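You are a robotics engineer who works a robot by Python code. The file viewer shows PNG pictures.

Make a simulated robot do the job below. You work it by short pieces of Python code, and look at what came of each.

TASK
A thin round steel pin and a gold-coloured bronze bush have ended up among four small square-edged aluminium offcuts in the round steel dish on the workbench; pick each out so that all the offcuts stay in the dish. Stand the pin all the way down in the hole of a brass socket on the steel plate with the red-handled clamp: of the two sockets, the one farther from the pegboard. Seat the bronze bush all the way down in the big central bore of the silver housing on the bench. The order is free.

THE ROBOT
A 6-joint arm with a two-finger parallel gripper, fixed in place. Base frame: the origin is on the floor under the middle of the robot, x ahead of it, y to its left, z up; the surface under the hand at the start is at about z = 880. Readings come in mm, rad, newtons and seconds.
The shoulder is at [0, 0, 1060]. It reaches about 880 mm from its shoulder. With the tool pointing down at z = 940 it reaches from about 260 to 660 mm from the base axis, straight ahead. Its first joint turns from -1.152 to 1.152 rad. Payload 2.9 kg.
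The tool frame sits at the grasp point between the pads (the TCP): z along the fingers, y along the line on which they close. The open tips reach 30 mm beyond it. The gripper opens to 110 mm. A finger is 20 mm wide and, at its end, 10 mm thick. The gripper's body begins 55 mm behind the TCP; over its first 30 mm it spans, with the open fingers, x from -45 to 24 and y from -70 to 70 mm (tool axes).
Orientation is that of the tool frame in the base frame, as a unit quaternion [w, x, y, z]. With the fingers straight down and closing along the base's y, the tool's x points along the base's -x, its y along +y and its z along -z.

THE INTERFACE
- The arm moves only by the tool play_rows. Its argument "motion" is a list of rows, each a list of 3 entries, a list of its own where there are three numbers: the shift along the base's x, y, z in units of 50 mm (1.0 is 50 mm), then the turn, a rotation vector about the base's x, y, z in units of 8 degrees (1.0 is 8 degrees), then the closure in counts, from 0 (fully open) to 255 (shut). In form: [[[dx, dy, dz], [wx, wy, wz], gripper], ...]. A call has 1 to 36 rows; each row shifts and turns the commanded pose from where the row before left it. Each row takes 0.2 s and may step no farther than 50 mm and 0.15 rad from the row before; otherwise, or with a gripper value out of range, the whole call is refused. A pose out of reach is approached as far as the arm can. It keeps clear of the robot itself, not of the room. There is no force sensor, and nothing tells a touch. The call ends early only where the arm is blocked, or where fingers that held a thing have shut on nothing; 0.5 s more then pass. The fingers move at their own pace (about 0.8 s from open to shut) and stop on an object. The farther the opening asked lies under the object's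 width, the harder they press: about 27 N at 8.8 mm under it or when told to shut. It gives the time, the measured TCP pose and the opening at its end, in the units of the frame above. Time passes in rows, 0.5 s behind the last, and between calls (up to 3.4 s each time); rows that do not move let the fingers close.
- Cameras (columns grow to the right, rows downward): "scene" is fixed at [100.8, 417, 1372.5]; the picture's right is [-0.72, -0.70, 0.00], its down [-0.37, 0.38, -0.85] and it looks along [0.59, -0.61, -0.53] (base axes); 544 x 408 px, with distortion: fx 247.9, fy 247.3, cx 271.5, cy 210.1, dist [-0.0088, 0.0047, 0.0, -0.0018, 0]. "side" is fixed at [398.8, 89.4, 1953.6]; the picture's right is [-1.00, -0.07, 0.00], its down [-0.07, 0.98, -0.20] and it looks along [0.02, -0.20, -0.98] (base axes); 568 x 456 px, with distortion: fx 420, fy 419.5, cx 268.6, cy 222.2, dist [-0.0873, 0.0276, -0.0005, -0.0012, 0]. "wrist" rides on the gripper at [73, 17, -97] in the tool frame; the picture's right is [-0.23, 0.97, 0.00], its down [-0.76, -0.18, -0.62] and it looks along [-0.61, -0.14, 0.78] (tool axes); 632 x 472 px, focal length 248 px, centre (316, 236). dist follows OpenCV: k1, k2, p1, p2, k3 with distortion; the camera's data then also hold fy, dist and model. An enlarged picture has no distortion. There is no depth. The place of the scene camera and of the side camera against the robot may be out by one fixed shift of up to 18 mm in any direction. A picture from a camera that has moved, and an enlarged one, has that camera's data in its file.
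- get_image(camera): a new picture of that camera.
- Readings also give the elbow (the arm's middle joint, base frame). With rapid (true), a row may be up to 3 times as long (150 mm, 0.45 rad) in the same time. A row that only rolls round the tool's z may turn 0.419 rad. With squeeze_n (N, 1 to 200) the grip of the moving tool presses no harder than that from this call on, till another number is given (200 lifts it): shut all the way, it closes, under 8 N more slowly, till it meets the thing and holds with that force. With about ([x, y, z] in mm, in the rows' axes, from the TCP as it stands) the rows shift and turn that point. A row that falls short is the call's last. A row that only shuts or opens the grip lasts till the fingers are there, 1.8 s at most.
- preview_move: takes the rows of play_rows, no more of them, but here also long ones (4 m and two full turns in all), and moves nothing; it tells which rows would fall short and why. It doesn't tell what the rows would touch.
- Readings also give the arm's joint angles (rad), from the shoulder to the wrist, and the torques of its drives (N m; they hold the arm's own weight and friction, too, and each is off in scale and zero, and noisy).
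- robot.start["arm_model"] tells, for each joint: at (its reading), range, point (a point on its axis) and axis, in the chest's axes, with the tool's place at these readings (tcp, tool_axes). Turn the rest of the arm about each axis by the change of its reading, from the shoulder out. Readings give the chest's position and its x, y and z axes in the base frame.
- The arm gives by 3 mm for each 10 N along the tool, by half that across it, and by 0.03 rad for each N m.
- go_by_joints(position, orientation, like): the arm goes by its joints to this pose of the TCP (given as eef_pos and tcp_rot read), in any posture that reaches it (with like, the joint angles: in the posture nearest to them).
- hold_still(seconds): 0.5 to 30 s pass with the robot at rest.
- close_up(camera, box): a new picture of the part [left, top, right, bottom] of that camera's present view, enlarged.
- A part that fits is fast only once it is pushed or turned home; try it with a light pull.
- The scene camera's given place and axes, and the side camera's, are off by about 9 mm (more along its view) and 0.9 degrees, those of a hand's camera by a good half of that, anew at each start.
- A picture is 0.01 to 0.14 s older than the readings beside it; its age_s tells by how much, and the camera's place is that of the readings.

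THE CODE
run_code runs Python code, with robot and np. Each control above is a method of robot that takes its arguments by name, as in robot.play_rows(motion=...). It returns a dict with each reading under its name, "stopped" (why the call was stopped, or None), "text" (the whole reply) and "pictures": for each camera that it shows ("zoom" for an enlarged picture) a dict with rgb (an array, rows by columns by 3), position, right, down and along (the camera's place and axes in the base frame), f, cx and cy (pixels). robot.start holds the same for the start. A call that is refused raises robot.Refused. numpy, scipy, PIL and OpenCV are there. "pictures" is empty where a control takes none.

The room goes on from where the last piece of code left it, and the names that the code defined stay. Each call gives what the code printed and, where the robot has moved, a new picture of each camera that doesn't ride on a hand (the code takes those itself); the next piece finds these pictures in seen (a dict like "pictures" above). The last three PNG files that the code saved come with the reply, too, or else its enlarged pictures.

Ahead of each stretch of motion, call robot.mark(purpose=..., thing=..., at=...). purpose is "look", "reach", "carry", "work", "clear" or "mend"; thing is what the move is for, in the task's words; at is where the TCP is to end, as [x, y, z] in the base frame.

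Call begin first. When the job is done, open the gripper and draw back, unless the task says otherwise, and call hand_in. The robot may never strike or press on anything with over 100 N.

Request:
begin()

```text
The code runs in /workdir/runs/start0.
clock: 0.0
eef_pos: [418.0, 188.5, 1176.9]
tcp_rot: [0.001, 0.0, 1.0, 0.0]
finger_gap: 110.1
joint angles: [-0.422, 0.325, 0.0, 1.405, 0.002, 1.412, 0.422]
joint torques: [-0.36, -10.65, -0.05, -5.42, -0.1, 0.03, 0.01]
elbow: [132.5, 60.4, 1399.6]
chest position: [-0.1, 0.6, 1060.1]
chest axes: [[1.0, -0.0002, 0.0], [0.0002, 1.0, 0.0], [0.0, 0.0, 1.0]]
at 0 s; pictures: scene, side
```

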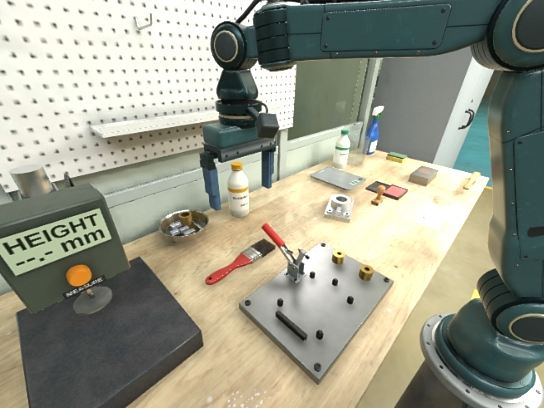

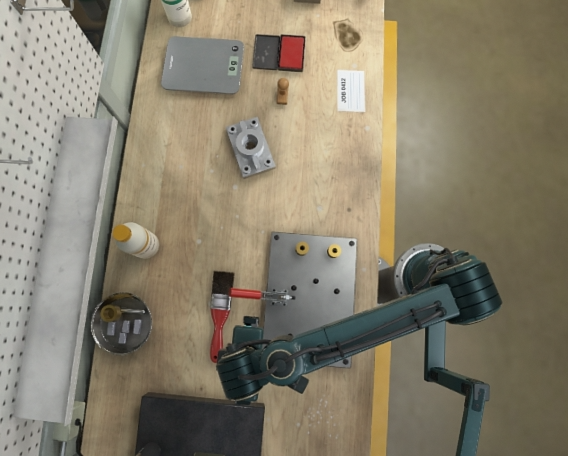

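```python
print(robot.start.keys())
print(robot.start['arm_model'])
print(robot.start['text'])
for k,v in robot.start['pictures'].items():
    print(k,{a:b for a,b in v.items() if a!='rgb'})
from PIL import Image
def save(p,name): Image.fromarray(np.asarray(p['rgb']).astype(np.uint8)).save(name)
Z={}
def zoom(cam,box,name):
    r=robot.close_up(camera=cam,box=box)
    p=r['pictures']['zoom']; Z[name]=p; save(p,name+'.png')
    print(name,p['rgb'].shape,{a:b for a,b in p.items() if a!='rgb'})
    return p
zoom('side',[80,285,170,360],'s_dish')
zoom('scene',[145,195,225,255],'c_dish')
r=robot.get_image(camera='wrist'); Z['w0']=r['pictures']['wrist']; save(Z['w0'],'w0.png');print({a:b for a,b in Z['w0'].items() if a!='rgb'})
```

```text
dict_keys(['stopped', 'text', 'clock', 'eef_pos', 'tcp_rot', 'finger_gap', 'joint angles', 'joint torques', 'elbow', 'chest position', 'chest axes', 'pictures', 'arm_model'])
{'at': [-0.42307, 0.32515, 0.0, 1.40447, 0.00122, 1.41249, 0.42185], 'range': [[-1.11701, 1.11701], [-1.46608, 2.05949], [0.0, 0.0], [0.03491, 2.56563], [-1.46608, 1.46608], [-2.00713, 2.00713], [-3.00197, 3.00197]], 'point': [[0.0, 0.0, -119.0], [0.0, 0.0, 0.0], [32.1, 14.4, 104.4], [132.1, 59.5, 338.7], [363.4, 163.6, 327.5], [418.0, 188.1, 317.9], [417.9, 188.1, 251.9]], 'axis': [[0.0, 0.0, -1.0], [-0.4105, 0.9118, 0.0], [0.0, 0.0, 0.0], [-0.4105, 0.9118, 0.0], [-0.1443, -0.065, -0.9874], [-0.4094, 0.9124, -0.0002], [-0.0004, -0.0004, -1.0]], 'slides': [False, False, False, False, False, False, False], 'tcp': [417.9, 188.0, 116.9], 'tool_axes': [[-1.0, 0.0001, 0.0004], [0.0001, 1.0, -0.0004], [-0.0004, -0.0004, -1.0]]}
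clock: 0.0
eef_pos: [418.0, 188.5, 1176.9]
tcp_rot: [0.001, 0.0, 1.0, 0.0]
finger_gap: 110.1
joint angles: [-0.422, 0.325, 0.0, 1.405, 0.002, 1.412, 0.422]
joint torques: [-0.36, -10.65, -0.05, -5.42, -0.1, 0.03, 0.01]
elbow: [132.5, 60.4, 1399.6]
chest position: [-0.1, 0.6, 1060.1]
chest axes: [[1.0, -0.0002, 0.0], [0.0002, 1.0, 0.0], [0.0, 0.0, 1.0]]
scene {'position': array([ 100.8,  417. , 1372.5]), 'right': array([-0.7166, -0.6975,  0.    ]), 'down': array([-0.3685,  0.3785, -0.8491]), 'along': array([ 0.5923, -0.6084, -0.5282]), 'f': 247.9, 'cx': 271.5, 'cy': 210.1, 'fy': 247.3, 'dist': array([-0.0088,  0.0047,  0.    , -0.0018,  0.    ]), 'model': 'radial', 'age_s': 0.105}
wrist {'position': array([ 344.5,  206.1, 1275. ]), 'right': array([ 2.277e-01,  9.738e-01, -1.000e-04]), 'down': array([ 0.7616, -0.1781,  0.623 ]), 'along': array([ 0.6067, -0.1419, -0.7822]), 'f': 247.8, 'cx': 316.0, 'cy': 236.0, 'age_s': 0.088}
side {'position': array([ 398.8,   89.4, 1953.6]), 'right': array([-0.9972, -0.0748,  0.    ]), 'down': array([-0.0732,  0.9767, -0.2019]), 'along': array([ 0.0151, -0.2014, -0.9794]), 'f': 420.0, 'cx': 268.6, 'cy': 222.2, 'fy': 419.5, 'dist': array([-0.0873,  0.0276, -0.0005, -0.0012,  0.    ]), 'model': 'radial', 'age_s': 0.075}
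s_dish (453, 568, 3) {'position': array([ 398.8,   89.4, 1953.6]), 'right': array([-0.9972, -0.0748,  0.    ]), 'down': array([-0.0732,  0.9767, -0.2019]), 'along': array([ 0.0151, -0.2014, -0.9794]), 'f': 2432.7, 'cx': 1130.7, 'cy': -366.7, 'age_s': 0.075}
c_dish (410, 544, 3) {'position': array([ 100.8,  417. , 1372.5]), 'right': array([-0.7166, -0.6975,  0.    ]), 'down': array([-0.3685,  0.3785, -0.8491]), 'along': array([ 0.5923, -0.6084, -0.5282]), 'f': 1686.2, 'cx': 859.9, 'cy': 103.2, 'age_s': 0.105}
{'position': array([ 344.5,  206.1, 1275. ]), 'right': array([ 2.277e-01,  9.738e-01, -1.000e-04]), 'down': array([ 0.7616, -0.1781,  0.623 ]), 'along': array([ 0.6067, -0.1419, -0.7822]), 'f': 247.8, 'cx': 316.0, 'cy': 236.0, 'age_s': 0.088}
at 0 s; pictures: s_dish.png, c_dish.png, w0.png
```

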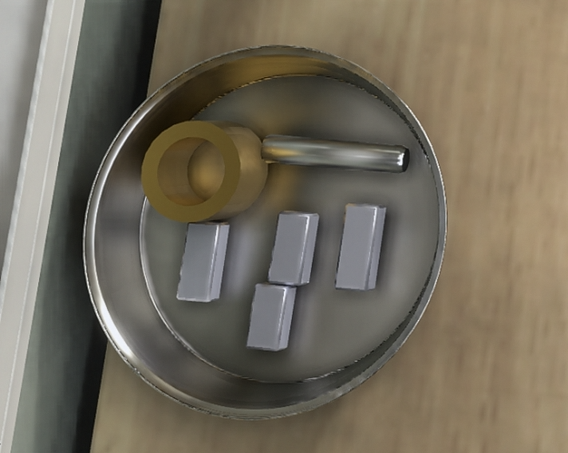

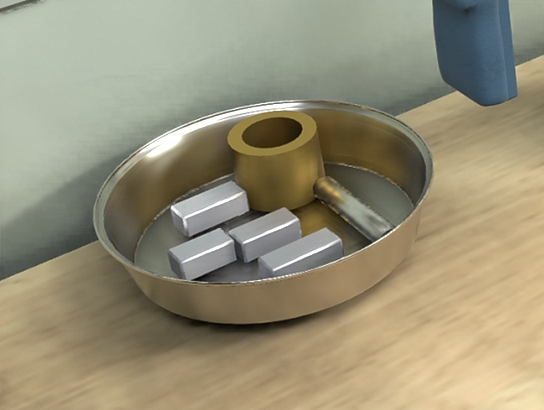

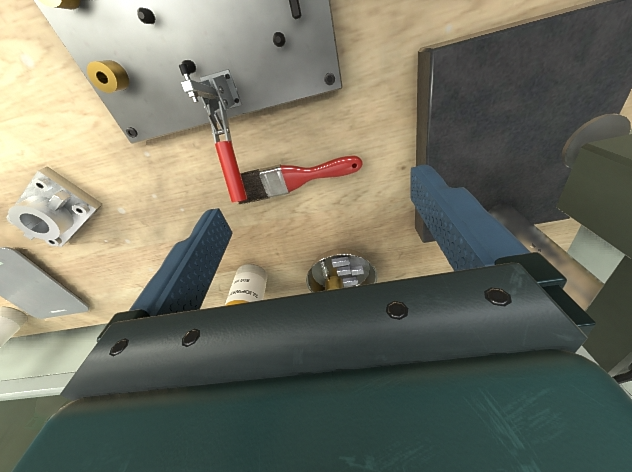

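```python
zoom('side',[275,220,365,292],'s_sock')
zoom('scene',[310,230,400,298],'c_sock')
zoom('side',[205,110,295,182],'s_hous')
```

```text
s_sock (453, 568, 3) {'position': array([ 398.8,   89.4, 1953.6]), 'right': array([-0.9972, -0.0748,  0.    ]), 'down': array([-0.0732,  0.9767, -0.2019]), 'along': array([ 0.0151, -0.2014, -0.9794]), 'f': 2622.9, 'cx': -39.4, 'cy': 13.4, 'age_s': 0.075}
c_sock (410, 544, 3) {'position': array([ 100.8,  417. , 1372.5]), 'right': array([-0.7166, -0.6975,  0.    ]), 'down': array([-0.3685,  0.3785, -0.8491]), 'along': array([ 0.5923, -0.6084, -0.5282]), 'f': 1479.4, 'cx': -228.7, 'cy': -119.1, 'age_s': 0.105}
s_hous (453, 568, 3) {'position': array([ 398.8,   89.4, 1953.6]), 'right': array([-0.9972, -0.0748,  0.    ]), 'down': array([-0.0732,  0.9767, -0.2019]), 'along': array([ 0.0151, -0.2014, -0.9794]), 'f': 2609.9, 'cx': 400.0, 'cy': 703.1, 'age_s': 0.075}
at 0 s; pictures: s_sock.png, c_sock.png, s_hous.png
```

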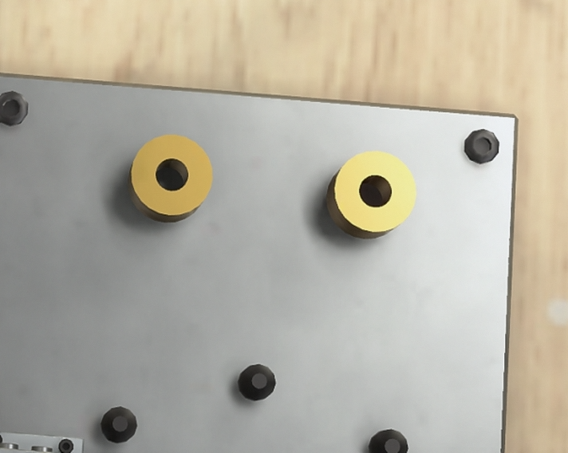

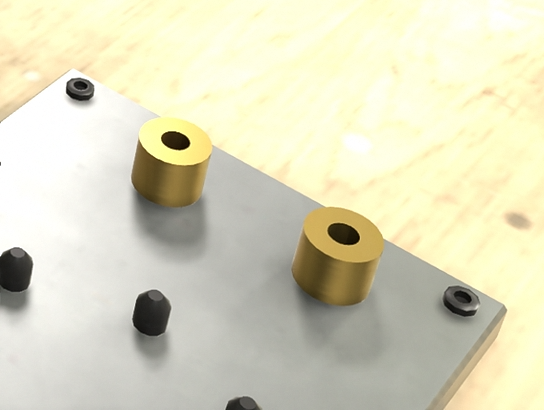

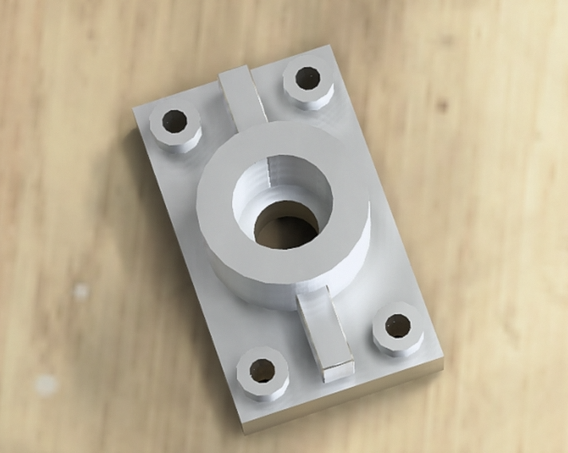

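```python
zoom('scene',[295,172,385,240],'c_hous')
zoom('wrist',[0,160,120,250],'w_hous')
zoom('wrist',[30,0,160,100],'w_sock')
```

```text
c_hous (410, 544, 3) {'position': array([ 100.8,  417. , 1372.5]), 'right': array([-0.7166, -0.6975,  0.    ]), 'down': array([-0.3685,  0.3785, -0.8491]), 'along': array([ 0.5923, -0.6084, -0.5282]), 'f': 1483.0, 'cx': -139.5, 'cy': 229.4, 'age_s': 0.105}
w_hous (472, 632, 3) {'position': array([ 344.5,  206.1, 1275. ]), 'right': array([ 2.277e-01,  9.738e-01, -1.000e-04]), 'down': array([ 0.7616, -0.1781,  0.623 ]), 'along': array([ 0.6067, -0.1419, -0.7822]), 'f': 1299.6, 'cx': 1657.2, 'cy': 398.6, 'age_s': 0.088}
w_sock (472, 632, 3) {'position': array([ 344.5,  206.1, 1275. ]), 'right': array([ 2.277e-01,  9.738e-01, -1.000e-04]), 'down': array([ 0.7616, -0.1781,  0.623 ]), 'along': array([ 0.6067, -0.1419, -0.7822]), 'f': 1169.7, 'cx': 1359.1, 'cy': 1113.9, 'age_s': 0.088}
at 0 s; pictures: c_hous.png, w_hous.png, w_sock.png
```

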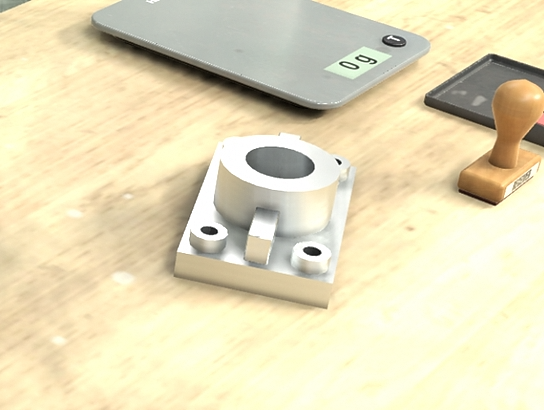

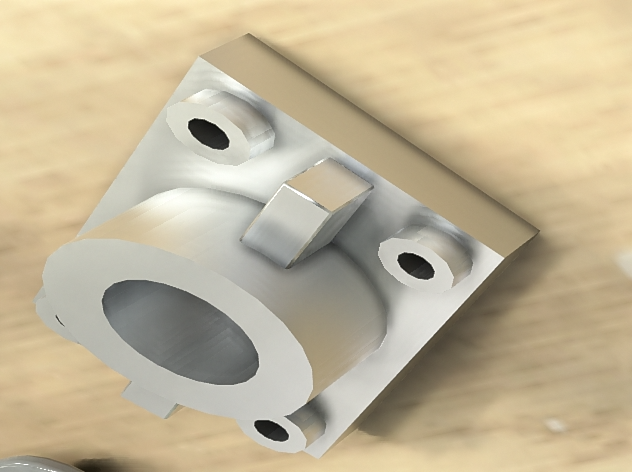

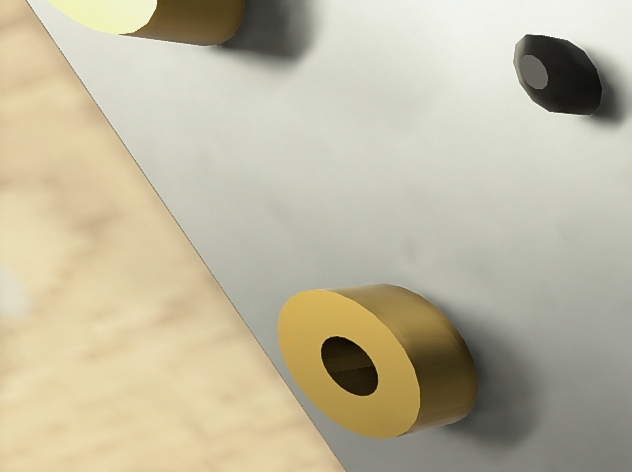

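```python
zoom('scene',[60,90,300,270],'c_env')
zoom('side',[0,200,280,425],'s_env')
zoom('wrist',[290,230,396,309],'w_dish')
```

```text
c_env (410, 544, 3) {'position': array([ 100.8,  417. , 1372.5]), 'right': array([-0.7166, -0.6975,  0.    ]), 'down': array([-0.3685,  0.3785, -0.8491]), 'along': array([ 0.5923, -0.6084, -0.5282]), 'f': 561.6, 'cx': 478.9, 'cy': 273.3, 'age_s': 0.105}
s_env (453, 568, 3) {'position': array([ 398.8,   89.4, 1953.6]), 'right': array([-0.9972, -0.0748,  0.    ]), 'down': array([-0.0732,  0.9767, -0.2019]), 'along': array([ 0.0151, -0.2014, -0.9794]), 'f': 806.3, 'cx': 542.7, 'cy': 43.8, 'age_s': 0.075}
w_dish (472, 632, 3) {'position': array([ 344.5,  206.1, 1275. ]), 'right': array([ 2.277e-01,  9.738e-01, -1.000e-04]), 'down': array([ 0.7616, -0.1781,  0.623 ]), 'along': array([ 0.6067, -0.1419, -0.7822]), 'f': 1477.5, 'cx': 155.0, 'cy': 36.3, 'age_s': 0.088}
at 0 s; pictures: c_env.png, s_env.png, w_dish.png
```

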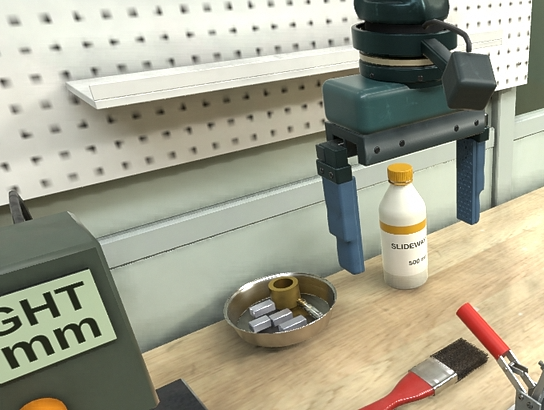

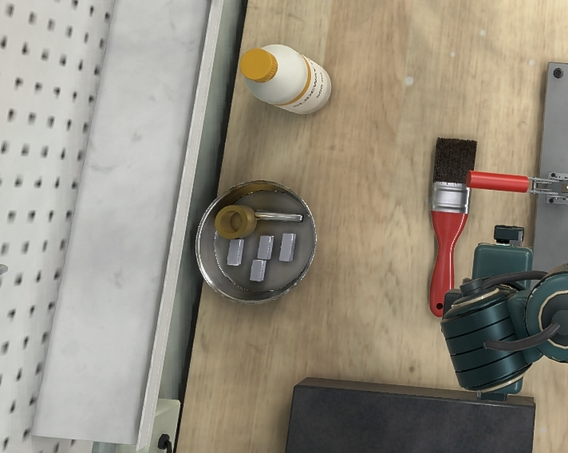

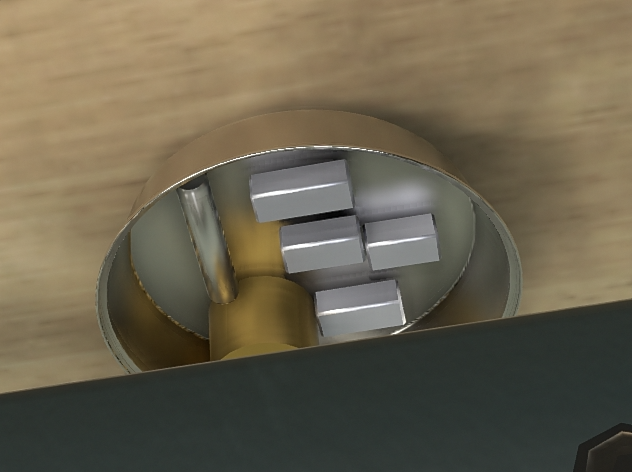

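```python
from scipy.spatial.transform import Rotation as Rot
from scipy.optimize import least_squares
import cv2
def cam(p): return Z[p] if isinstance(p,str) else p
def ray(p,u,v):
    p=cam(p)
    if 'dist' in p:
        K=np.array([[p['f'],0,p['cx']],[0,p['fy'],p['cy']],[0,0,1]])
        x,y=cv2.undistortPoints(np.array([[[u,v]]],float),K,np.array(p['dist']))[0,0]
    else: x,y=(u-p['cx'])/p['f'],(v-p['cy'])/p['f']
    d=p['right']*x+p['down']*y+p['along']
    return np.array(p['position'],float),d/np.linalg.norm(d)
def tri(*obs):
    A=np.zeros((3,3));b=np.zeros(3);R=[ray(*o) for o in obs]
    for o,d in R:
        M=np.eye(3)-np.outer(d,d);A+=M;b+=M@o
    X=np.linalg.solve(A,b)
    return X.round(1),[round(float(np.linalg.norm(np.cross(X-o,d))),1) for o,d in R]
def onz(p,u,v,z):
    o,d=ray(p,u,v);return o+d*(z-o[2])/d[2]
def proj(p,X):
    p=cam(p);d=np.asarray(X,float)-p['position']
    return np.stack([p['cx']+p['f']*(d@p['right'])/(d@p['along']),p['cy']+p['f']*(d@p['down'])/(d@p['along'])],-1)
F={
'sockA':[('s_sock',172,174.5),('c_sock',175.5,140),('w_sock',349.5,366)],
'sockB':[('s_sock',375.5,190.5),('c_sock',343.5,234)],
'bore':[('s_hous',283,202),('c_hous',280,162),('w_hous',181,332)],
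'h1':[('s_hous',262,370),('c_hous',209,231),('w_hous',415.5,265)],
'h2':[('s_hous',398,326),('c_hous',312,252),('w_hous',208,134)],
'h3':[('s_hous',175,121),('w_hous',271,430)],
'peg':[('s_sock',258,382),('c_sock',154,295),('w_sock',535,72)],
'bolt':[('s_sock',483,145),('c_sock',462,297)],
'bushtop':[('s_dish',191,171),('c_dish',272,132)],
'pin_far':[('s_dish',264,149),('c_dish',322,186),('w_dish',224,296)],
'pin_near':[('s_dish',406,159),('w_dish',192,183)],
'shelf':[('s_env',31,436),('c_env',95,108)],
'cap':[('s_env',256,63),('c_env',400,168)],
}
for k,o in F.items():
    print(k,tri(*o), tri(*o[:2]) if len(o)>2 else '')
```

```text
sockA (array([322.6, -63.4, 920.2]), [3.6, 6.6, 7.0]) (array([323.3, -65.5, 924.5]), [3.6, 3.6])
sockB (array([242.9, -64.8, 923.7]), [3.1, 3.1]) 
bore (array([ 477.7, -335.8,  921.1]), [2.8, 5.1, 2.4]) (array([ 476.4, -335.1,  923.3]), [3.9, 3.9])
h1 (array([ 482.4, -268.8,  897.6]), [2.4, 5.5, 3.4]) (array([ 480.9, -268.2,  901. ]), [3.7, 3.7])
h2 (array([ 426.1, -292.8,  897.2]), [2.5, 4.7, 2.4]) (array([ 425.2, -292.2,  900. ]), [3.4, 3.4])
h3 (array([ 532. , -376.9,  897.7]), [0.6, 0.6]) 
peg (array([283.2,  16.8, 914.5]), [4.6, 6.5, 8.1]) (array([284.4,  12.8, 916.7]), [3.5, 3.5])
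bolt (array([197.5, -89.5, 901.6]), [2.5, 2.5]) 
bushtop (array([779.2, 129.6, 934. ]), [3.6, 3.6]) 
pin_far (array([759.3, 125. , 905.8]), [4.0, 8.6, 10.8]) (array([760. , 119.4, 906.7]), [3.7, 3.7])
pin_near (array([708.7, 128.4, 890.9]), [6.1, 6.1]) 
shelf (array([ 808.1,  290.2, 1216.3]), [19.1, 19.1]) 
cap (array([ 723.7,  -50.6, 1073.5]), [6.1, 6.1])
at 0 s; pictures: none, as the robot has not moved
```

```python
zoom('scene',[170,100,320,213],'c_grip')
zoom('wrist',[150,190,270,280],'w_fl')
zoom('wrist',[390,150,510,240],'w_fr')
```

```text
c_grip (410, 544, 3) {'position': array([ 100.8,  417. , 1372.5]), 'right': array([-0.7166, -0.6975,  0.    ]), 'down': array([-0.3685,  0.3785, -0.8491]), 'along': array([ 0.5923, -0.6084, -0.5282]), 'f': 893.9, 'cx': 367.1, 'cy': 398.9, 'age_s': 0.105}
w_fl (472, 632, 3) {'position': array([ 344.5,  206.1, 1275. ]), 'right': array([ 2.277e-01,  9.738e-01, -1.000e-04]), 'down': array([ 0.7616, -0.1781,  0.623 ]), 'along': array([ 0.6067, -0.1419, -0.7822]), 'f': 1299.6, 'cx': 871.9, 'cy': 241.2, 'age_s': 0.088}
w_fr (472, 632, 3) {'position': array([ 344.5,  206.1, 1275. ]), 'right': array([ 2.277e-01,  9.738e-01, -1.000e-04]), 'down': array([ 0.7616, -0.1781,  0.623 ]), 'along': array([ 0.6067, -0.1419, -0.7822]), 'f': 1299.6, 'cx': -386.8, 'cy': 451.0, 'age_s': 0.088}
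at 0 s; pictures: c_grip.png, w_fl.png, w_fr.png
```

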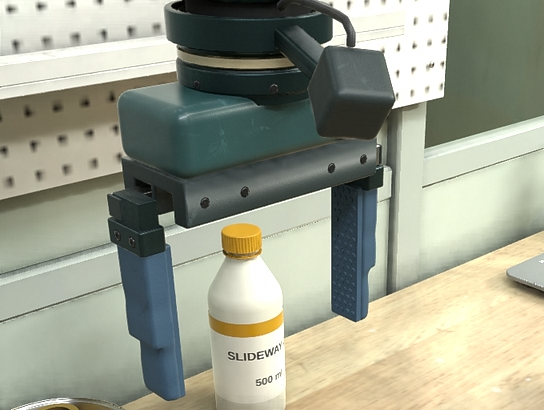

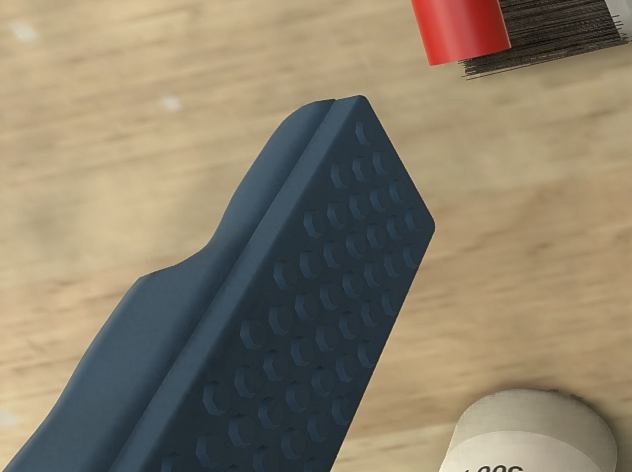

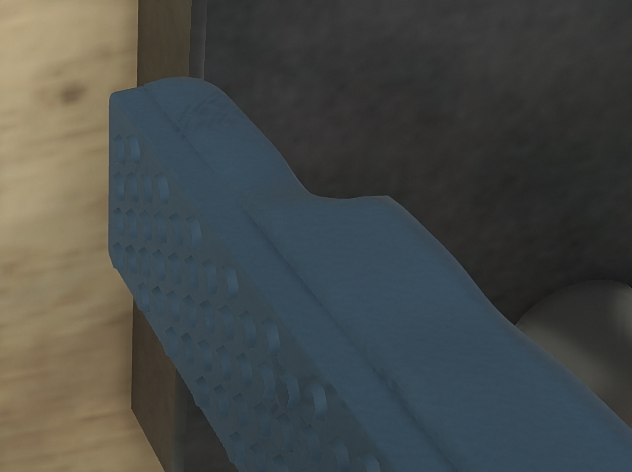

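```python
def q2R(q): return Rot.from_quat([q[1],q[2],q[3],q[0]]).as_matrix()
S0=robot.start
print(repr(S0['eef_pos']),repr(S0['tcp_rot']),repr(S0['joint angles']))
P0=np.array(S0['eef_pos'],float);R0=q2R(S0['tcp_rot'])
for sy,n in((-1,'w_fl'),(1,'w_fr')):
    for sx in(1,-1):
        X=P0+R0@np.array([10*sx,55*sy,30]);print(n,sx,proj(n,X).round(1),proj('c_grip',X).round(1))
w=Z['w0'];print(R0.T@(w['position']-P0),R0.T@w['right'],R0.T@w['down'],R0.T@w['along'])
AM=S0['arm_model']
def fk(q,pts=False):
    R=np.eye(3);t=np.zeros(3);out=[]
    for i in range(7):
        a=np.array(AM['axis'][i]);p=np.array(AM['point'][i]);out.append(R@p+t+[0,0,1060])
        if np.linalg.norm(a)==0: continue
        Ri=Rot.from_rotvec(a/np.linalg.norm(a)*(q[i]-AM['at'][i])).as_matrix()
        t=R@(p-Ri@p)+t;R=R@Ri
    P=R@np.array(AM['tcp'])+t+[0,0,1060];RR=R@Rot.from_matrix(np.array(AM['tool_axes']).T).as_matrix()
    return (P,RR,np.array(out)) if pts else (P,RR)
idx=[0,1,3,4,5,6];lo=np.array(AM['range'])[idx,0];hi=np.array(AM['range'])[idx,1]
def ik(P,R,q0):
    def f(x):
        q=np.zeros(7);q[idx]=x;p,r=fk(q)
        return np.r_[p-P,200*Rot.from_matrix(r@R.T).as_rotvec()]
    s=least_squares(f,np.clip(np.array(q0)[idx],lo+1e-3,hi-1e-3),bounds=(lo,hi))
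    q=np.zeros(7);q[idx]=s.x;return q,np.linalg.norm(s.fun)
RD=np.diag([-1.,1,-1])
def ori(tilt,head=0,roll=0):
    # fingers lean forward by tilt toward heading head; roll about tool z
    return (Rot.from_euler('z',head,degrees=True)*Rot.from_euler('y',-tilt,degrees=True)).as_matrix()@RD@Rot.from_euler('z',roll,degrees=True).as_matrix()
np.set_printoptions(precision=3,suppress=True,linewidth=150)
for nm,P,R,q0 in [('pin',[700,122,910],ori(38,0),AM['at']),('pin45',[700,122,910],ori(45,0),AM['at']),('sock',[262,-65,965],ori(-50,0),AM['at']),('sock',[262,-70,965],ori(-50,-15),AM['at']),
   ('bush',[768,130,945],ori(38,0,180),[-.2,1,0,.5,0,1,-2.9]),('bush',[768,130,945],ori(38,-10,180),[-.2,1,0,.5,0,1,-2.9]),('bush',[768,130,945],ori(38,22,180),[-.2,1,0,.5,0,1,2.9]),('bush',[768,130,945],ori(38,10,0),[-.2,1,0,.5,0,1,0]),
   ('hous',[467,-330,950],ori(38,-20,180),[.6,1,0,.5,0,1,2.9]),('hous',[467,-330,950],ori(38,-50,180),[.6,1,0,.5,0,1,-2.9])]:
    q,e=ik(np.array(P,float),R,q0);print(nm,q,round(e,2),fk(q,True)[2][5])
```

```text
[418.0, 188.5, 1176.9] [0.001, 0.0, 1.0, 0.0] [-0.422, 0.325, 0.0, 1.405, 0.002, 1.412, 0.422]
w_fl 1 [381.9  80.1] [324.7 344.3]
w_fl -1 [455.4 215.2] [299.4 331.9]
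w_fr 1 [108.9  80.3] [149.1 426.8]
w_fr -1 [108.3 247.3] [124.7 410.2]
[ 73.3036532   17.6        -98.24680365] [-2.27699345e-01  9.73800000e-01  5.55399345e-04] [-0.76284448 -0.1781     -0.62147556] [-0.60513439 -0.1419      0.78341183]
pin [-0.223  0.994  0.     1.232  0.141  0.262  0.14 ] 0.0 [ 576.259  122.    1068.396]
pin45 [-0.233  0.978  0.     1.332  0.164  0.059  0.156] 0.0 [ 557.879  122.001 1052.136]
sock [ 0.095  0.619  0.     1.98   0.433  1.398 -0.488] 0.0 [ 415.956  -65.028 1094.223]
sock [ 0.262  0.611  0.     1.971 -0.001  1.432  0.002] 0.0 [ 410.728 -109.86  1094.198]
bush [-0.205  1.169  0.     0.734  0.124  0.573 -3.002] 10.4 [ 641.892  126.073 1102.292]
bush [-0.26   1.234  0.     0.593  0.335  0.668 -3.002] 0.55 [ 645.802  151.053 1103.303]
bush [-0.114  1.179  0.     0.713 -0.181  0.588  3.002] 6.63 [ 650.131   85.415 1102.344]
bush [-0.166  1.171  0.     0.727 -0.006  0.581 -0.003] 0.0 [ 646.135  108.503 1103.392]
hous [ 0.717  0.636  0.     1.854 -0.223  0.022  2.852] 0.0 [ 350.744 -287.808 1108.447]
hous [ 0.517  0.635  0.     1.855  0.216  0.019 -2.861] 0.0 [ 387.456 -235.331 1108.466]
at 0 s; pictures: none, as the robot has not moved
```

```python
zoom('wrist',[100,0,360,194],'w_plate')
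zoom('scene',[225,230,425,380],'c_plate')
zoom('side',[200,220,390,372],'s_plate')
```

```text
w_plate (472, 632, 3) {'position': array([ 344.5,  206.1, 1275. ]), 'right': array([ 0.228,  0.974, -0.   ]), 'down': array([ 0.762, -0.178,  0.623]), 'along': array([ 0.607, -0.142, -0.782]), 'f': 602.4, 'cx': 525.0, 'cy': 573.7, 'age_s': 0.088}
c_plate (410, 544, 3) {'position': array([ 100.8,  417. , 1372.5]), 'right': array([-0.717, -0.698,  0.   ]), 'down': array([-0.368,  0.379, -0.849]), 'along': array([ 0.592, -0.608, -0.528]), 'f': 669.8, 'cx': 125.4, 'cy': -53.9, 'age_s': 0.105}
s_plate (453, 568, 3) {'position': array([ 398.8,   89.4, 1953.6]), 'right': array([-0.997, -0.075,  0.   ]), 'down': array([-0.073,  0.977, -0.202]), 'along': array([ 0.015, -0.201, -0.979]), 'f': 1227.7, 'cx': 204.3, 'cy': 6.2, 'age_s': 0.075}
at 0 s; pictures: w_plate.png, c_plate.png, s_plate.png
```

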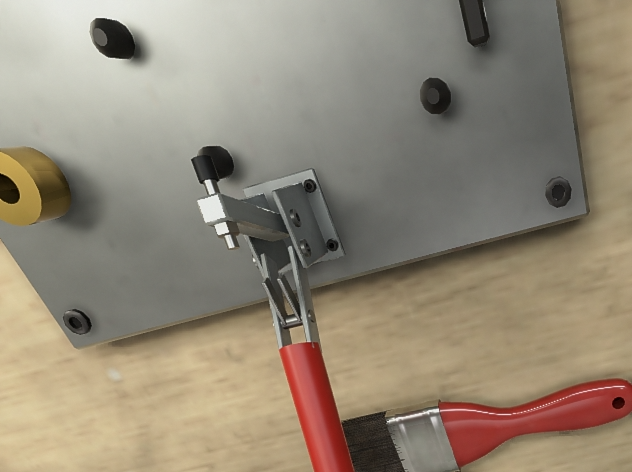

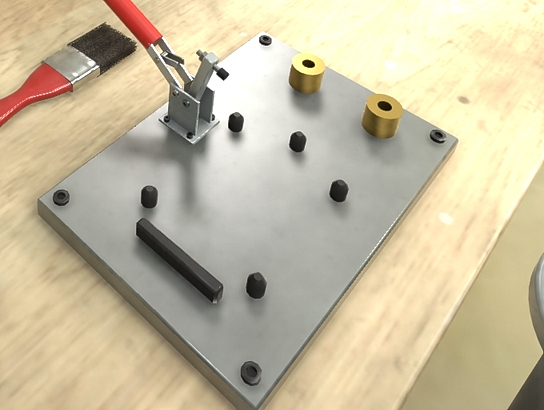

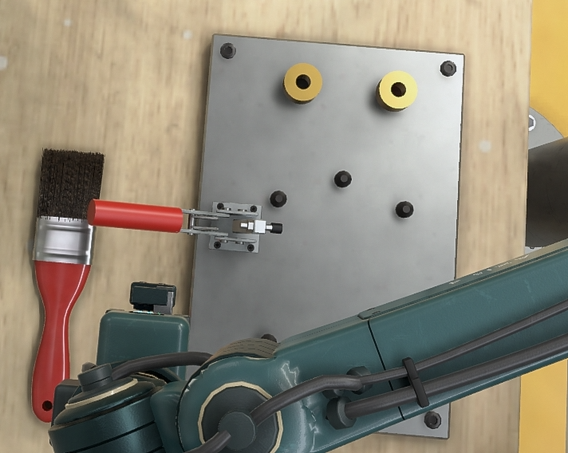

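```python
POSE={0:(P0,R0)}; IMGPOSE={k:0 for k in Z if k.startswith('w')}; IMGPOSE['c_grip']=0
F={
'sockA':[('s_sock',172,174.5),('c_sock',175.5,140),('w_sock',349.5,366)],
'sockB':[('s_sock',375.5,190.5),('c_sock',343.5,234)],
'bore':[('s_hous',283,202),('c_hous',280,162),('w_hous',182,333)],
'h1':[('s_hous',262,370),('c_hous',209,231),('w_hous',415.5,265)],
'h2':[('s_hous',398,326),('c_hous',312,252),('w_hous',208,134)],
'h3':[('s_hous',175,121),('w_hous',271,430)],
'peg':[('s_sock',258,382),('c_sock',154,295),('w_sock',535,72)],
'peg2':[('w_plate',434,96),('c_plate',149,188)],
'bolt':[('s_sock',483,145),('c_sock',462,297)],
'bolt2':[('s_plate',228,50),('c_sock',80,86),('w_plate',75,322)],
'bolt3':[('c_plate',61,196),('w_plate',559,192)],
'bolt4':[('c_plate',251,371),('s_plate',433,421)],
'pc1':[('s_plate',213,34),('c_sock',73,69),('w_plate',76,348)],
'pc2':[('s_sock',517,116),('c_sock',506,307)],
'pc3':[('c_plate',37.5,200),('w_plate',589,214)],
'bhole':[('w_plate',618,403),('s_plate',47,406)],
'bushtop':[('s_dish',191,171),('c_dish',272,132)],
'oc1':[('s_dish',347,204),('c_dish',325,228),('w_dish',258,221)],
'oc2':[('s_dish',279,212),('c_dish',284,208),('w_dish',288,272)],
'oc3':[('s_dish',247,347),('c_dish',169,249),('w_dish',438,261)],
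'oc4':[('s_dish',177,298),('c_dish',172,206),('w_dish',404,324)],
}
TOOLF=[('w_fl',364,93,[10,-55,30]),('w_fl',437,228,[-10,-55,30]),('w_fr',110,93,[10,55,30]),('w_fr',109,260,[-10,55,30]),
 ('c_grip',357,322,[10,-55,30]),('c_grip',331,311,[-10,-55,30])]
def kind(n): return {'w':'wrist','s':'side','c':'scene'}[n[0]]
def Rof(p):
    return Rot.from_matrix(np.stack([p['right'],p['down'],p['along']],1)).as_matrix()
CORR={k:np.zeros(6) for k in('wrist','side','scene')};PN={}
def ccam(n,CORR_=None,PN_=None):
    C=CORR if CORR_ is None else CORR_;N=PN if PN_ is None else PN_
    p=dict(Z[n]);c=C[kind(n)].copy()
    if '_R' not in Z[n]: Z[n]['_R']=Rof(p)
    R=Z[n]['_R']
    if kind(n)=='wrist': c=c+N.get(IMGPOSE[n],0)
    p['position']=p['position']+R@c[:3];R=R@Rot.from_rotvec(c[3:]).as_matrix()
    p['right'],p['down'],p['along']=R.T;return p
def BA(verbose=True,sp=0.4,sr=0.0015):
    global CORR,PN,PTS
    names=list(F);ks=list(CORR);ps=sorted(POSE)
    x0=np.concatenate([CORR[k] for k in ks]+[PN.get(p,np.zeros(6)) for p in ps]+[tri(*[(ccam(o[0]),o[1],o[2]) for o in F[n]])[0] for n in names])
    used={o[0] for n in names for o in F[n]}|{o[0] for o in TOOLF}
    def un(x):
        C={k:x[6*i:6*i+6] for i,k in enumerate(ks)};N={p:x[18+6*i:24+6*i] for i,p in enumerate(ps)}
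        return C,N,dict(zip(names,x[18+6*len(ps):].reshape(-1,3)))
    def f(x):
        C,N,X=un(x);cs={n:ccam(n,C,N) for n in used};r=[]
        for n in names:
            for o in F[n]: r.append((proj(cs[o[0]],X[n])-o[1:3])/(o[3] if len(o)>3 else 1.0))
        for n,u,v,t in TOOLF:
            P,R=POSE[IMGPOSE[n]];r.append((proj(cs[n],P+R@np.array(t))-(u,v))/(3 if n[0]=='w' else 1.5))
        for k in ks: r.append(C[k]/(np.r_[[3]*3,[.006]*3] if k=='wrist' else np.r_[[12]*3,[.01]*3]))
        for p in ps: r.append(N[p]/np.r_[[sp]*3,[sr]*3])
        for g in SAMEZ:
            z=np.array([X[n][2] for n in g]);r.append((z-z.mean())/0.2)
        return np.concatenate(r)
    s=least_squares(f,x0,loss='soft_l1',f_scale=2,x_scale='jac')
    CORR,PN,PTS=un(s.x)
    sd=un(np.sqrt(np.diag(np.linalg.inv(s.jac.T@s.jac))))
    for k in ks: print(k,CORR[k][:3],np.degrees(CORR[k][3:]),'sd',sd[0][k][:3],np.degrees(sd[0][k][3:]))
    if verbose:
        for n in names: print(n,PTS[n].round(1),sd[2][n].round(1),[(o[0],round(float(np.linalg.norm(proj(ccam(o[0]),PTS[n])-o[1:3])),1)) for o in F[n]])
        print([(n,(proj(ccam(n),POSE[IMGPOSE[n]][0]+POSE[IMGPOSE[n]][1]@np.array(t))-(u,v)).round(1)) for n,u,v,t in TOOLF])
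SAMEZ=[['sockA','sockB'],['h1','h2','h3'],['bolt','bolt2','bolt3','bolt4'],['pc1','pc2','pc3'],['peg','peg2']]
BA()
```

```text
wrist [ 0.713 -0.986  2.835] [ 0.307  0.107 -0.089] sd [0.645 0.646 0.58 ] [0.199 0.183 0.155]
side [10.874 14.124  4.205] [-0.063 -0.395 -0.304] sd [4.763 6.472 7.678] [0.368 0.267 0.179]
scene [-16.258  16.02   -9.815] [ 0.432  0.053 -1.145] sd [1.69  1.672 3.802] [0.175 0.187 0.144]
sockA [321.7 -49.3 923.3] [1.  2.9 3.6] [('s_sock', 0.0), ('c_sock', 0.9), ('w_sock', 0.4)]
sockB [241.7 -49.4 923.3] [1.5 3.  3.6] [('s_sock', 0.2), ('c_sock', 0.2)]
bore [ 475.5 -313.8  928. ] [2.3 6.1 3.9] [('s_hous', 0.2), ('c_hous', 0.6), ('w_hous', 0.3)]
h1 [ 479.3 -248.   904.9] [2.2 5.4 4.1] [('s_hous', 0.4), ('c_hous', 0.4), ('w_hous', 0.3)]
h2 [ 424.3 -272.   904.9] [1.8 5.6 4.1] [('s_hous', 0.3), ('c_hous', 0.7), ('w_hous', 0.6)]
h3 [ 526.9 -356.2  904.9] [2.8 6.8 4.1] [('s_hous', 0.4), ('w_hous', 0.5)]
peg [282.1  28.1 914.6] [1.1 2.1 3.7] [('s_sock', 0.8), ('c_sock', 0.2), ('w_sock', 0.2)]
peg2 [335.  165.8 914.7] [0.9 0.9 3.7] [('w_plate', 0.2), ('c_plate', 0.4)]
bolt [196.7 -74.4 902.2] [1.9 3.3 3.8] [('s_sock', 0.3), ('c_sock', 0.3)]
bolt2 [386.5 -74.3 902.2] [1.3 3.3 3.8] [('s_plate', 0.5), ('c_sock', 0.3), ('w_plate', 0.5)]
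bolt3 [386.7 215.5 902.2] [1.1 0.7 3.8] [('c_plate', 0.3), ('w_plate', 0.1)]
bolt4 [197.3 215.8 902.2] [1.7 1.  3.8] [('c_plate', 0.3), ('s_plate', 0.4)]
pc1 [400.4 -88.6 896.7] [1.4 3.4 3.9] [('s_plate', 0.6), ('c_sock', 0.7), ('w_plate', 0.7)]
pc2 [182.6 -88.3 896.7] [2.1 3.5 3.9] [('s_sock', 0.4), ('c_sock', 0.4)]
pc3 [400.8 229.4 896.7] [1.2 0.7 3.9] [('c_plate', 0.3), ('w_plate', 0.2)]
bhole [512.2 231.2 891.9] [2.6 1.  5.5] [('w_plate', 0.3), ('s_plate', 0.4)]
bushtop [776.3 149.1 925.3] [5.  1.5 3.8] [('s_dish', 0.1), ('c_dish', 0.2)]
oc1 [717.3 158.2 903.7] [4.4 1.4 4. ] [('s_dish', 0.3), ('c_dish', 1.0), ('w_dish', 0.4)]
oc2 [745.2 163.8 903.8] [4.7 1.4 4. ] [('s_dish', 0.6), ('c_dish', 0.2), ('w_dish', 0.4)]
oc3 [749.6 217.9 905.6] [4.8 1.3 3.9] [('s_dish', 1.0), ('c_dish', 0.5), ('w_dish', 1.2)]
oc4 [781.7 201.3 904.8] [5.1 1.4 4. ] [('s_dish', 0.2), ('c_dish', 0.7), ('w_dish', 0.4)]
[('w_fl', array([-0.6, -0.7])), ('w_fl', array([2. , 1.6])), ('w_fr', array([-0.6, -1.9])), ('w_fr', array([-0.4,  0.8])), ('c_grip', array([-0.5,  0.3])), ('c_grip', array([ 0.1, -0.5]))]
at 0 s; pictures: none, as the robot has not moved
```

```python
def fitcirc(obs,c0,r0):
    # obs: list of (img,[(u,v),...]); horizontal circle
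    def f(x):
        r=[]
        for n,pts in obs:
            c=ccam(n);t=np.linspace(0,2*np.pi,1441)
            uv=proj(c,np.c_[x[0]+x[3]*np.cos(t),x[1]+x[3]*np.sin(t),np.full_like(t,x[2])])
            for p in pts:
                d=np.linalg.norm(uv[:-1]-p,axis=1);i=d.argmin();tn=uv[i+1]-uv[i];tn/=np.linalg.norm(tn)
                e=np.array(p)-uv[i];r.append(e[0]*tn[1]-e[1]*tn[0])
        return r
    s=least_squares(f,np.r_[c0,r0],diff_step=1e-5);return s.x,np.std(s.fun)
rim=fitcirc([('s_dish',[(83,236),(447,225),(285,45),(262,419),(146,100),(392,358),(128,358)]),('c_dish',[(93,220),(434,162),(310,99),(220,285),(150,142)]),('w_dish',[(95,300),(523,280),(310,145)])],[750,170,912],78);print('rim',rim)
flo=fitcirc([('s_dish',[(140,235),(295,74),(280,382),(165,322)]),('c_dish',[(133,255),(360,167),(413,205)]),('w_dish',[(475,225),(131,255),(170,316)])],[750,170,890],65);print('floor',flo)
bt=fitcirc([('s_dish',[(142,172),(240,170),(195,121),(187,222)]),('c_dish',[(228,139),(317,126),(275,111),(268,156)])],[776,149,925],20);print('bushtop',bt)
zf=flo[0][2]
for n,u,v in [('s_dish',264,149),('s_dish',406,159),('c_dish',322,186),('w_dish',224,296),('w_dish',192,183)]: print(n,onz(ccam(n),u,v,zf+6))
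print('pin width',onz(ccam('s_dish'),340,140,zf+6),onz(ccam('s_dish'),338,168,zf+6))
print('bush base',[onz(ccam('c_dish'),u,v,zf) for u,v in [(285,209),(260,210)]])
print('table',tri((ccam('s_hous'),245,434),(ccam('c_hous'),175,275),(ccam('w_hous'),540,232)),tri((ccam('s_hous'),443,371),(ccam('c_hous'),328,307),(ccam('w_hous'),249,33)))
print('bore',fitcirc([('s_hous',[(233,202),(333,202),(283,154.5),(283,250)]),('c_hous',[(245,161),(315,164),(280,146),(280,179)]),('w_hous',[(102,305),(259,358),(135,280),(222,385)])],PTS['bore'],20))
print('sockhole',fitcirc([('s_sock',[(155.5,174.5),(188.5,174.5),(172,158.5),(172,191)]),('w_sock',[(320.5,352),(378.5,380),(337,336),(362,396)])],PTS['sockA'],6))
print('handle tip',tri((ccam('s_env'),468,180),(ccam('c_env'),463,308)))
print('cap',tri((ccam('s_env'),256,63),(ccam('c_env'),400,168)))
zoom('side',[0,100,200,260],'s_sh1');zoom('side',[0,330,150,450],'s_sh2');zoom('scene',[70,95,190,185],'c_sh')
```

```text
rim (array([743.485, 169.809, 920.773,  74.786]), np.float64(1.2909899899447501))
floor (array([743.887, 170.005, 891.468,  63.322]), np.float64(0.7558897364673474))
bushtop (array([776.405, 149.009, 924.792,  20.288]), np.float64(0.4011513001992089))
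s_dish [757.545 138.79  897.468]
s_dish [697.03  137.994 897.468]
c_dish [758.298 137.509 897.468]
w_dish [759.55  137.6   897.468]
w_dish [699.7   138.203 897.468]
pin width [726.009 132.479 897.468] [725.157 144.016 897.468]
bush base [array([761.45 , 156.513, 891.468]), array([768.942, 165.539, 891.468])]
table (array([ 486.5, -227.9,  878.6]), [0.2, 0.7, 0.8]) (array([ 404.1, -262.5,  879.5]), [0.2, 0.9, 0.7])
bore (array([ 475.59 , -313.613,  928.297,   20.901]), np.float64(0.5610842726215938))
sockhole (array([321.797, -49.272, 923.279,   6.442]), np.float64(0.12335269178320891))
handle tip (array([481.1,  75.2, 994.9]), [1.0, 1.0])
cap (array([ 721.6,  -30.5, 1068.4]), [0.1, 0.1])
s_sh1 (453, 568, 3) {'position': array([ 398.8,   89.4, 1953.6]), 'right': array([-0.997, -0.075,  0.   ]), 'down': array([-0.073,  0.977, -0.202]), 'along': array([ 0.015, -0.201, -0.979]), 'f': 1137.4, 'cx': 754.2, 'cy': 345.2, 'age_s': 0.075}
s_sh2 (453, 568, 3) {'position': array([ 398.8,   89.4, 1953.6]), 'right': array([-0.997, -0.075,  0.   ]), 'down': array([-0.073,  0.977, -0.202]), 'along': array([ 0.015, -0.201, -0.979]), 'f': 1452.9, 'cx': 979.8, 'cy': -378.2, 'age_s': 0.075}
c_sh (410, 544, 3) {'position': array([ 100.8,  417. , 1372.5]), 'right': array([-0.717, -0.698,  0.   ]), 'down': array([-0.368,  0.379, -0.849]), 'along': array([ 0.592, -0.608, -0.528]), 'f': 1123.2, 'cx': 912.8, 'cy': 523.6, 'age_s': 0.105}
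at 0 s; pictures: s_sh1.png, s_sh2.png, c_sh.png
```

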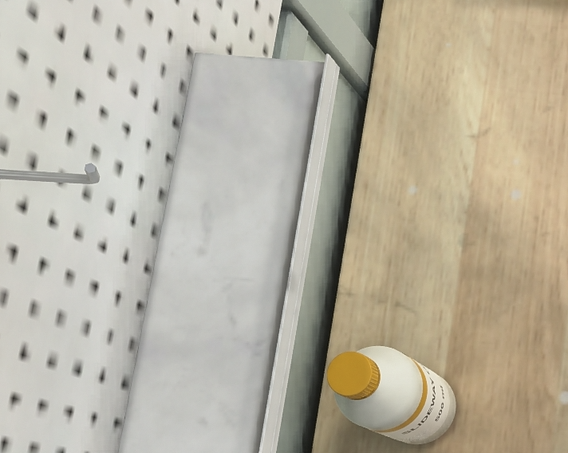

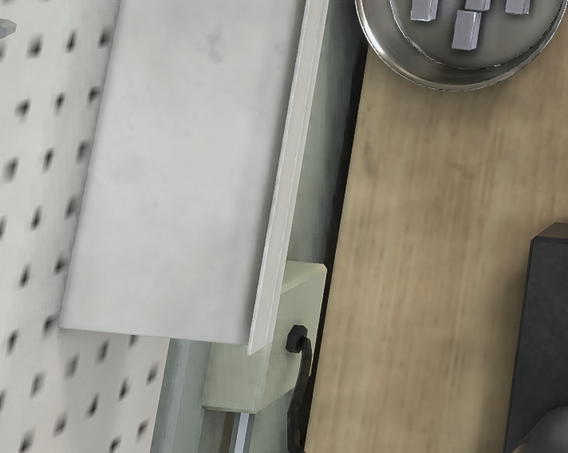

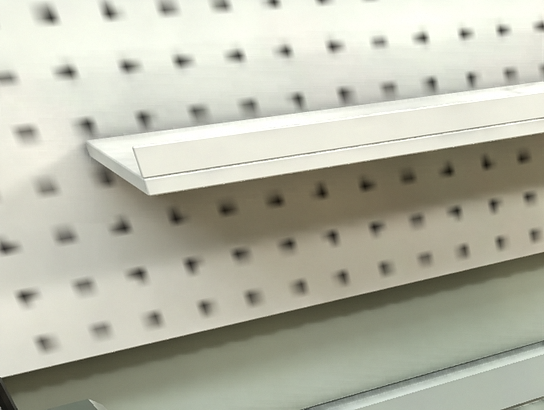

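```python
print('shelf',tri((ccam('s_sh2'),270,342),(ccam('c_sh'),149,194)))
CMD=dict(P=np.array([418.0,188.2,1176.9]),R=RD.copy(),g=0.)
def cnt(gap): return 255*(1-gap/110)
def plan(wps,n,ease=True):
    # wps: list of (P,R,g); smooth spline through them
    from scipy.interpolate import PchipInterpolator as PI
    from scipy.spatial.transform import Slerp
    Ps=np.array([CMD['P']]+[w[0] for w in wps],float);Rs=Rot.from_matrix([CMD['R']]+[w[1] for w in wps]);gs=[CMD['g']]+[w[2] for w in wps]
    d=[max(np.linalg.norm(Ps[i+1]-Ps[i]),(Rs[i+1]*Rs[i].inv()).magnitude()*333,1e-3) for i in range(len(wps))]
    s=np.r_[0,np.cumsum(d)]/sum(d)
    v=np.ones(n)
    if ease and n>=3:
        k=max(1,min(3,n//3));rp=(np.arange(k)+1)/(k+1);v[:k]=rp;v[-k:]=rp[::-1]
    t=np.clip(np.r_[0,np.cumsum(v)]/v.sum(),0,1)
    P=PI(s,Ps)(t);R=Slerp(s,Rs)(t);g=np.interp(t,s,gs)
    rows=[[((P[i+1]-P[i])/50).tolist(),(np.degrees((R[i+1]*R[i].inv()).as_rotvec())/8).tolist(),int(round(g[i+1]))] for i in range(n)]
    return rows,P,R
LOG=[]
def report(r):
    global LAST;LAST=r;LOG.append((dict(CMD),{k:v for k,v in r.items() if k!='pictures'}))
    print('stopped',r['stopped'],'pos',r['eef_pos'],'err',(np.array(r['eef_pos'])-CMD['P']).round(2),'rot err deg',np.degrees(Rot.from_matrix(q2R(r['tcp_rot'])@CMD['R'].T).as_rotvec()).round(2),'gap',r['finger_gap'],'\n q',r['joint angles'],'tq',r['joint torques'])
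def move(wps,n,ease=True,**kw):
    rows,P,R=plan(wps,n,ease)
    r=robot.play_rows(motion=rows,**kw)
    CMD.update(P=np.array(wps[-1][0],float),R=wps[-1][1],g=wps[-1][2]);report(r);return r
def newpose():
    k=max(POSE)+1;POSE[k]=(np.array(LAST['eef_pos'],float),q2R(LAST['tcp_rot']));return k
def zoom(cam_,box,name,sv=True):
    p=robot.close_up(camera=cam_,box=[int(b) for b in box])['pictures']['zoom'];Z[name]=p;IMGPOSE[name]=max(POSE)
    if sv: save(p,name+'.png')
    return p
def wpic(name):
    p=robot.get_image(camera='wrist')['pictures']['wrist'];Z[name]=p;IMGPOSE[name]=max(POSE);save(p,name+'.png')
    P,R=POSE[max(POSE)];print('cam in tool',R.T@(p['position']-P),np.degrees(Rot.from_matrix(R.T@Rof(p)).as_rotvec()));return p
Rp=ori(30);Gp=np.array([707.7,138,923.5]);A1=Gp-110*Rp[:,2]
wp=[(A1,Rp,cnt(22))]
print(robot.preview_move(motion=plan(wp,10)[0])['text'])
robot.mark(purpose='reach',thing='steel pin',at=Gp.tolist())
r=move(wp,10);print(r['text'],r['pictures'].keys())
newpose();wpic('w1')
```

```text
shelf (array([ 703.8,  319.7, 1220.4]), [0.4, 0.4])
every row is in reach
stopped None pos [654.4, 137.6, 1017.3] err [ 1.7  -0.4  -1.46] rot err deg [0.08 0.09 0.14] gap 21.7 
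 q [-0.262, 0.771, 0.0, 1.257, 0.155, 0.602, 0.14] tq [-0.1, -15.89, -0.11, -5.9, -0.06, -0.68, 0.03]
clock: 2.4
eef_pos: [654.4, 137.6, 1017.3]
tcp_rot: [0.258, -0.001, 0.966, 0.001]
finger_gap: 21.7
joint angles: [-0.262, 0.771, 0.0, 1.257, 0.155, 0.602, 0.14]
joint torques: [-0.1, -15.89, -0.11, -5.9, -0.06, -0.68, 0.03]
elbow: [268.0, 73.0, 1305.4]
joints allow a turn about the tool's z of: [2.793, -3.142]
chest position: [-0.1, 0.6, 1060.1]
chest axes: [[1.0, 0.0, 0.0], [0.0, 1.0, 0.0], [0.0, 0.0, 1.0]] dict_keys([])
cam in tool [ 73.685  17.944 -97.843] [-27.398 -34.631  98.708]
at 2 s; pictures: scene, side, w1.png
```

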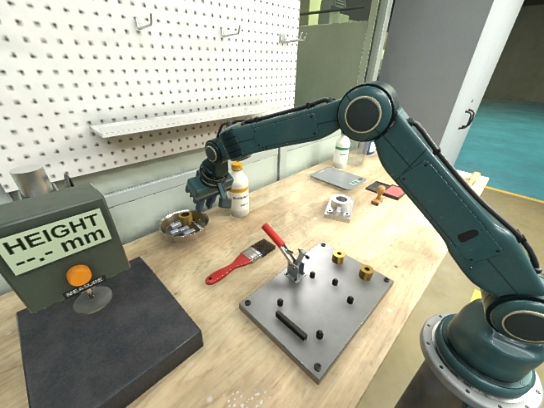

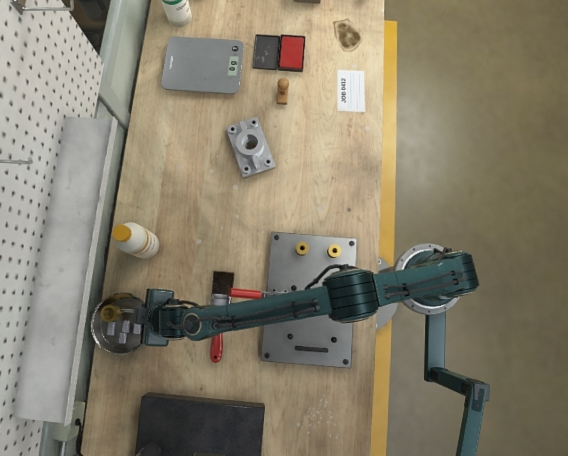

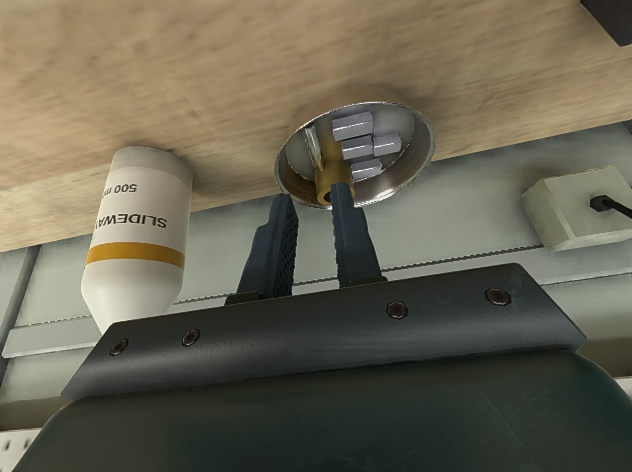

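```python
zoom('wrist',[290,105,410,195],'w1_d');zoom('wrist',[260,85,444,222],'w1_e');zoom('scene',[150,165,250,240],'c1_d')
```

```text
at 2 s; pictures: w1_d.png, w1_e.png, c1_d.png
```

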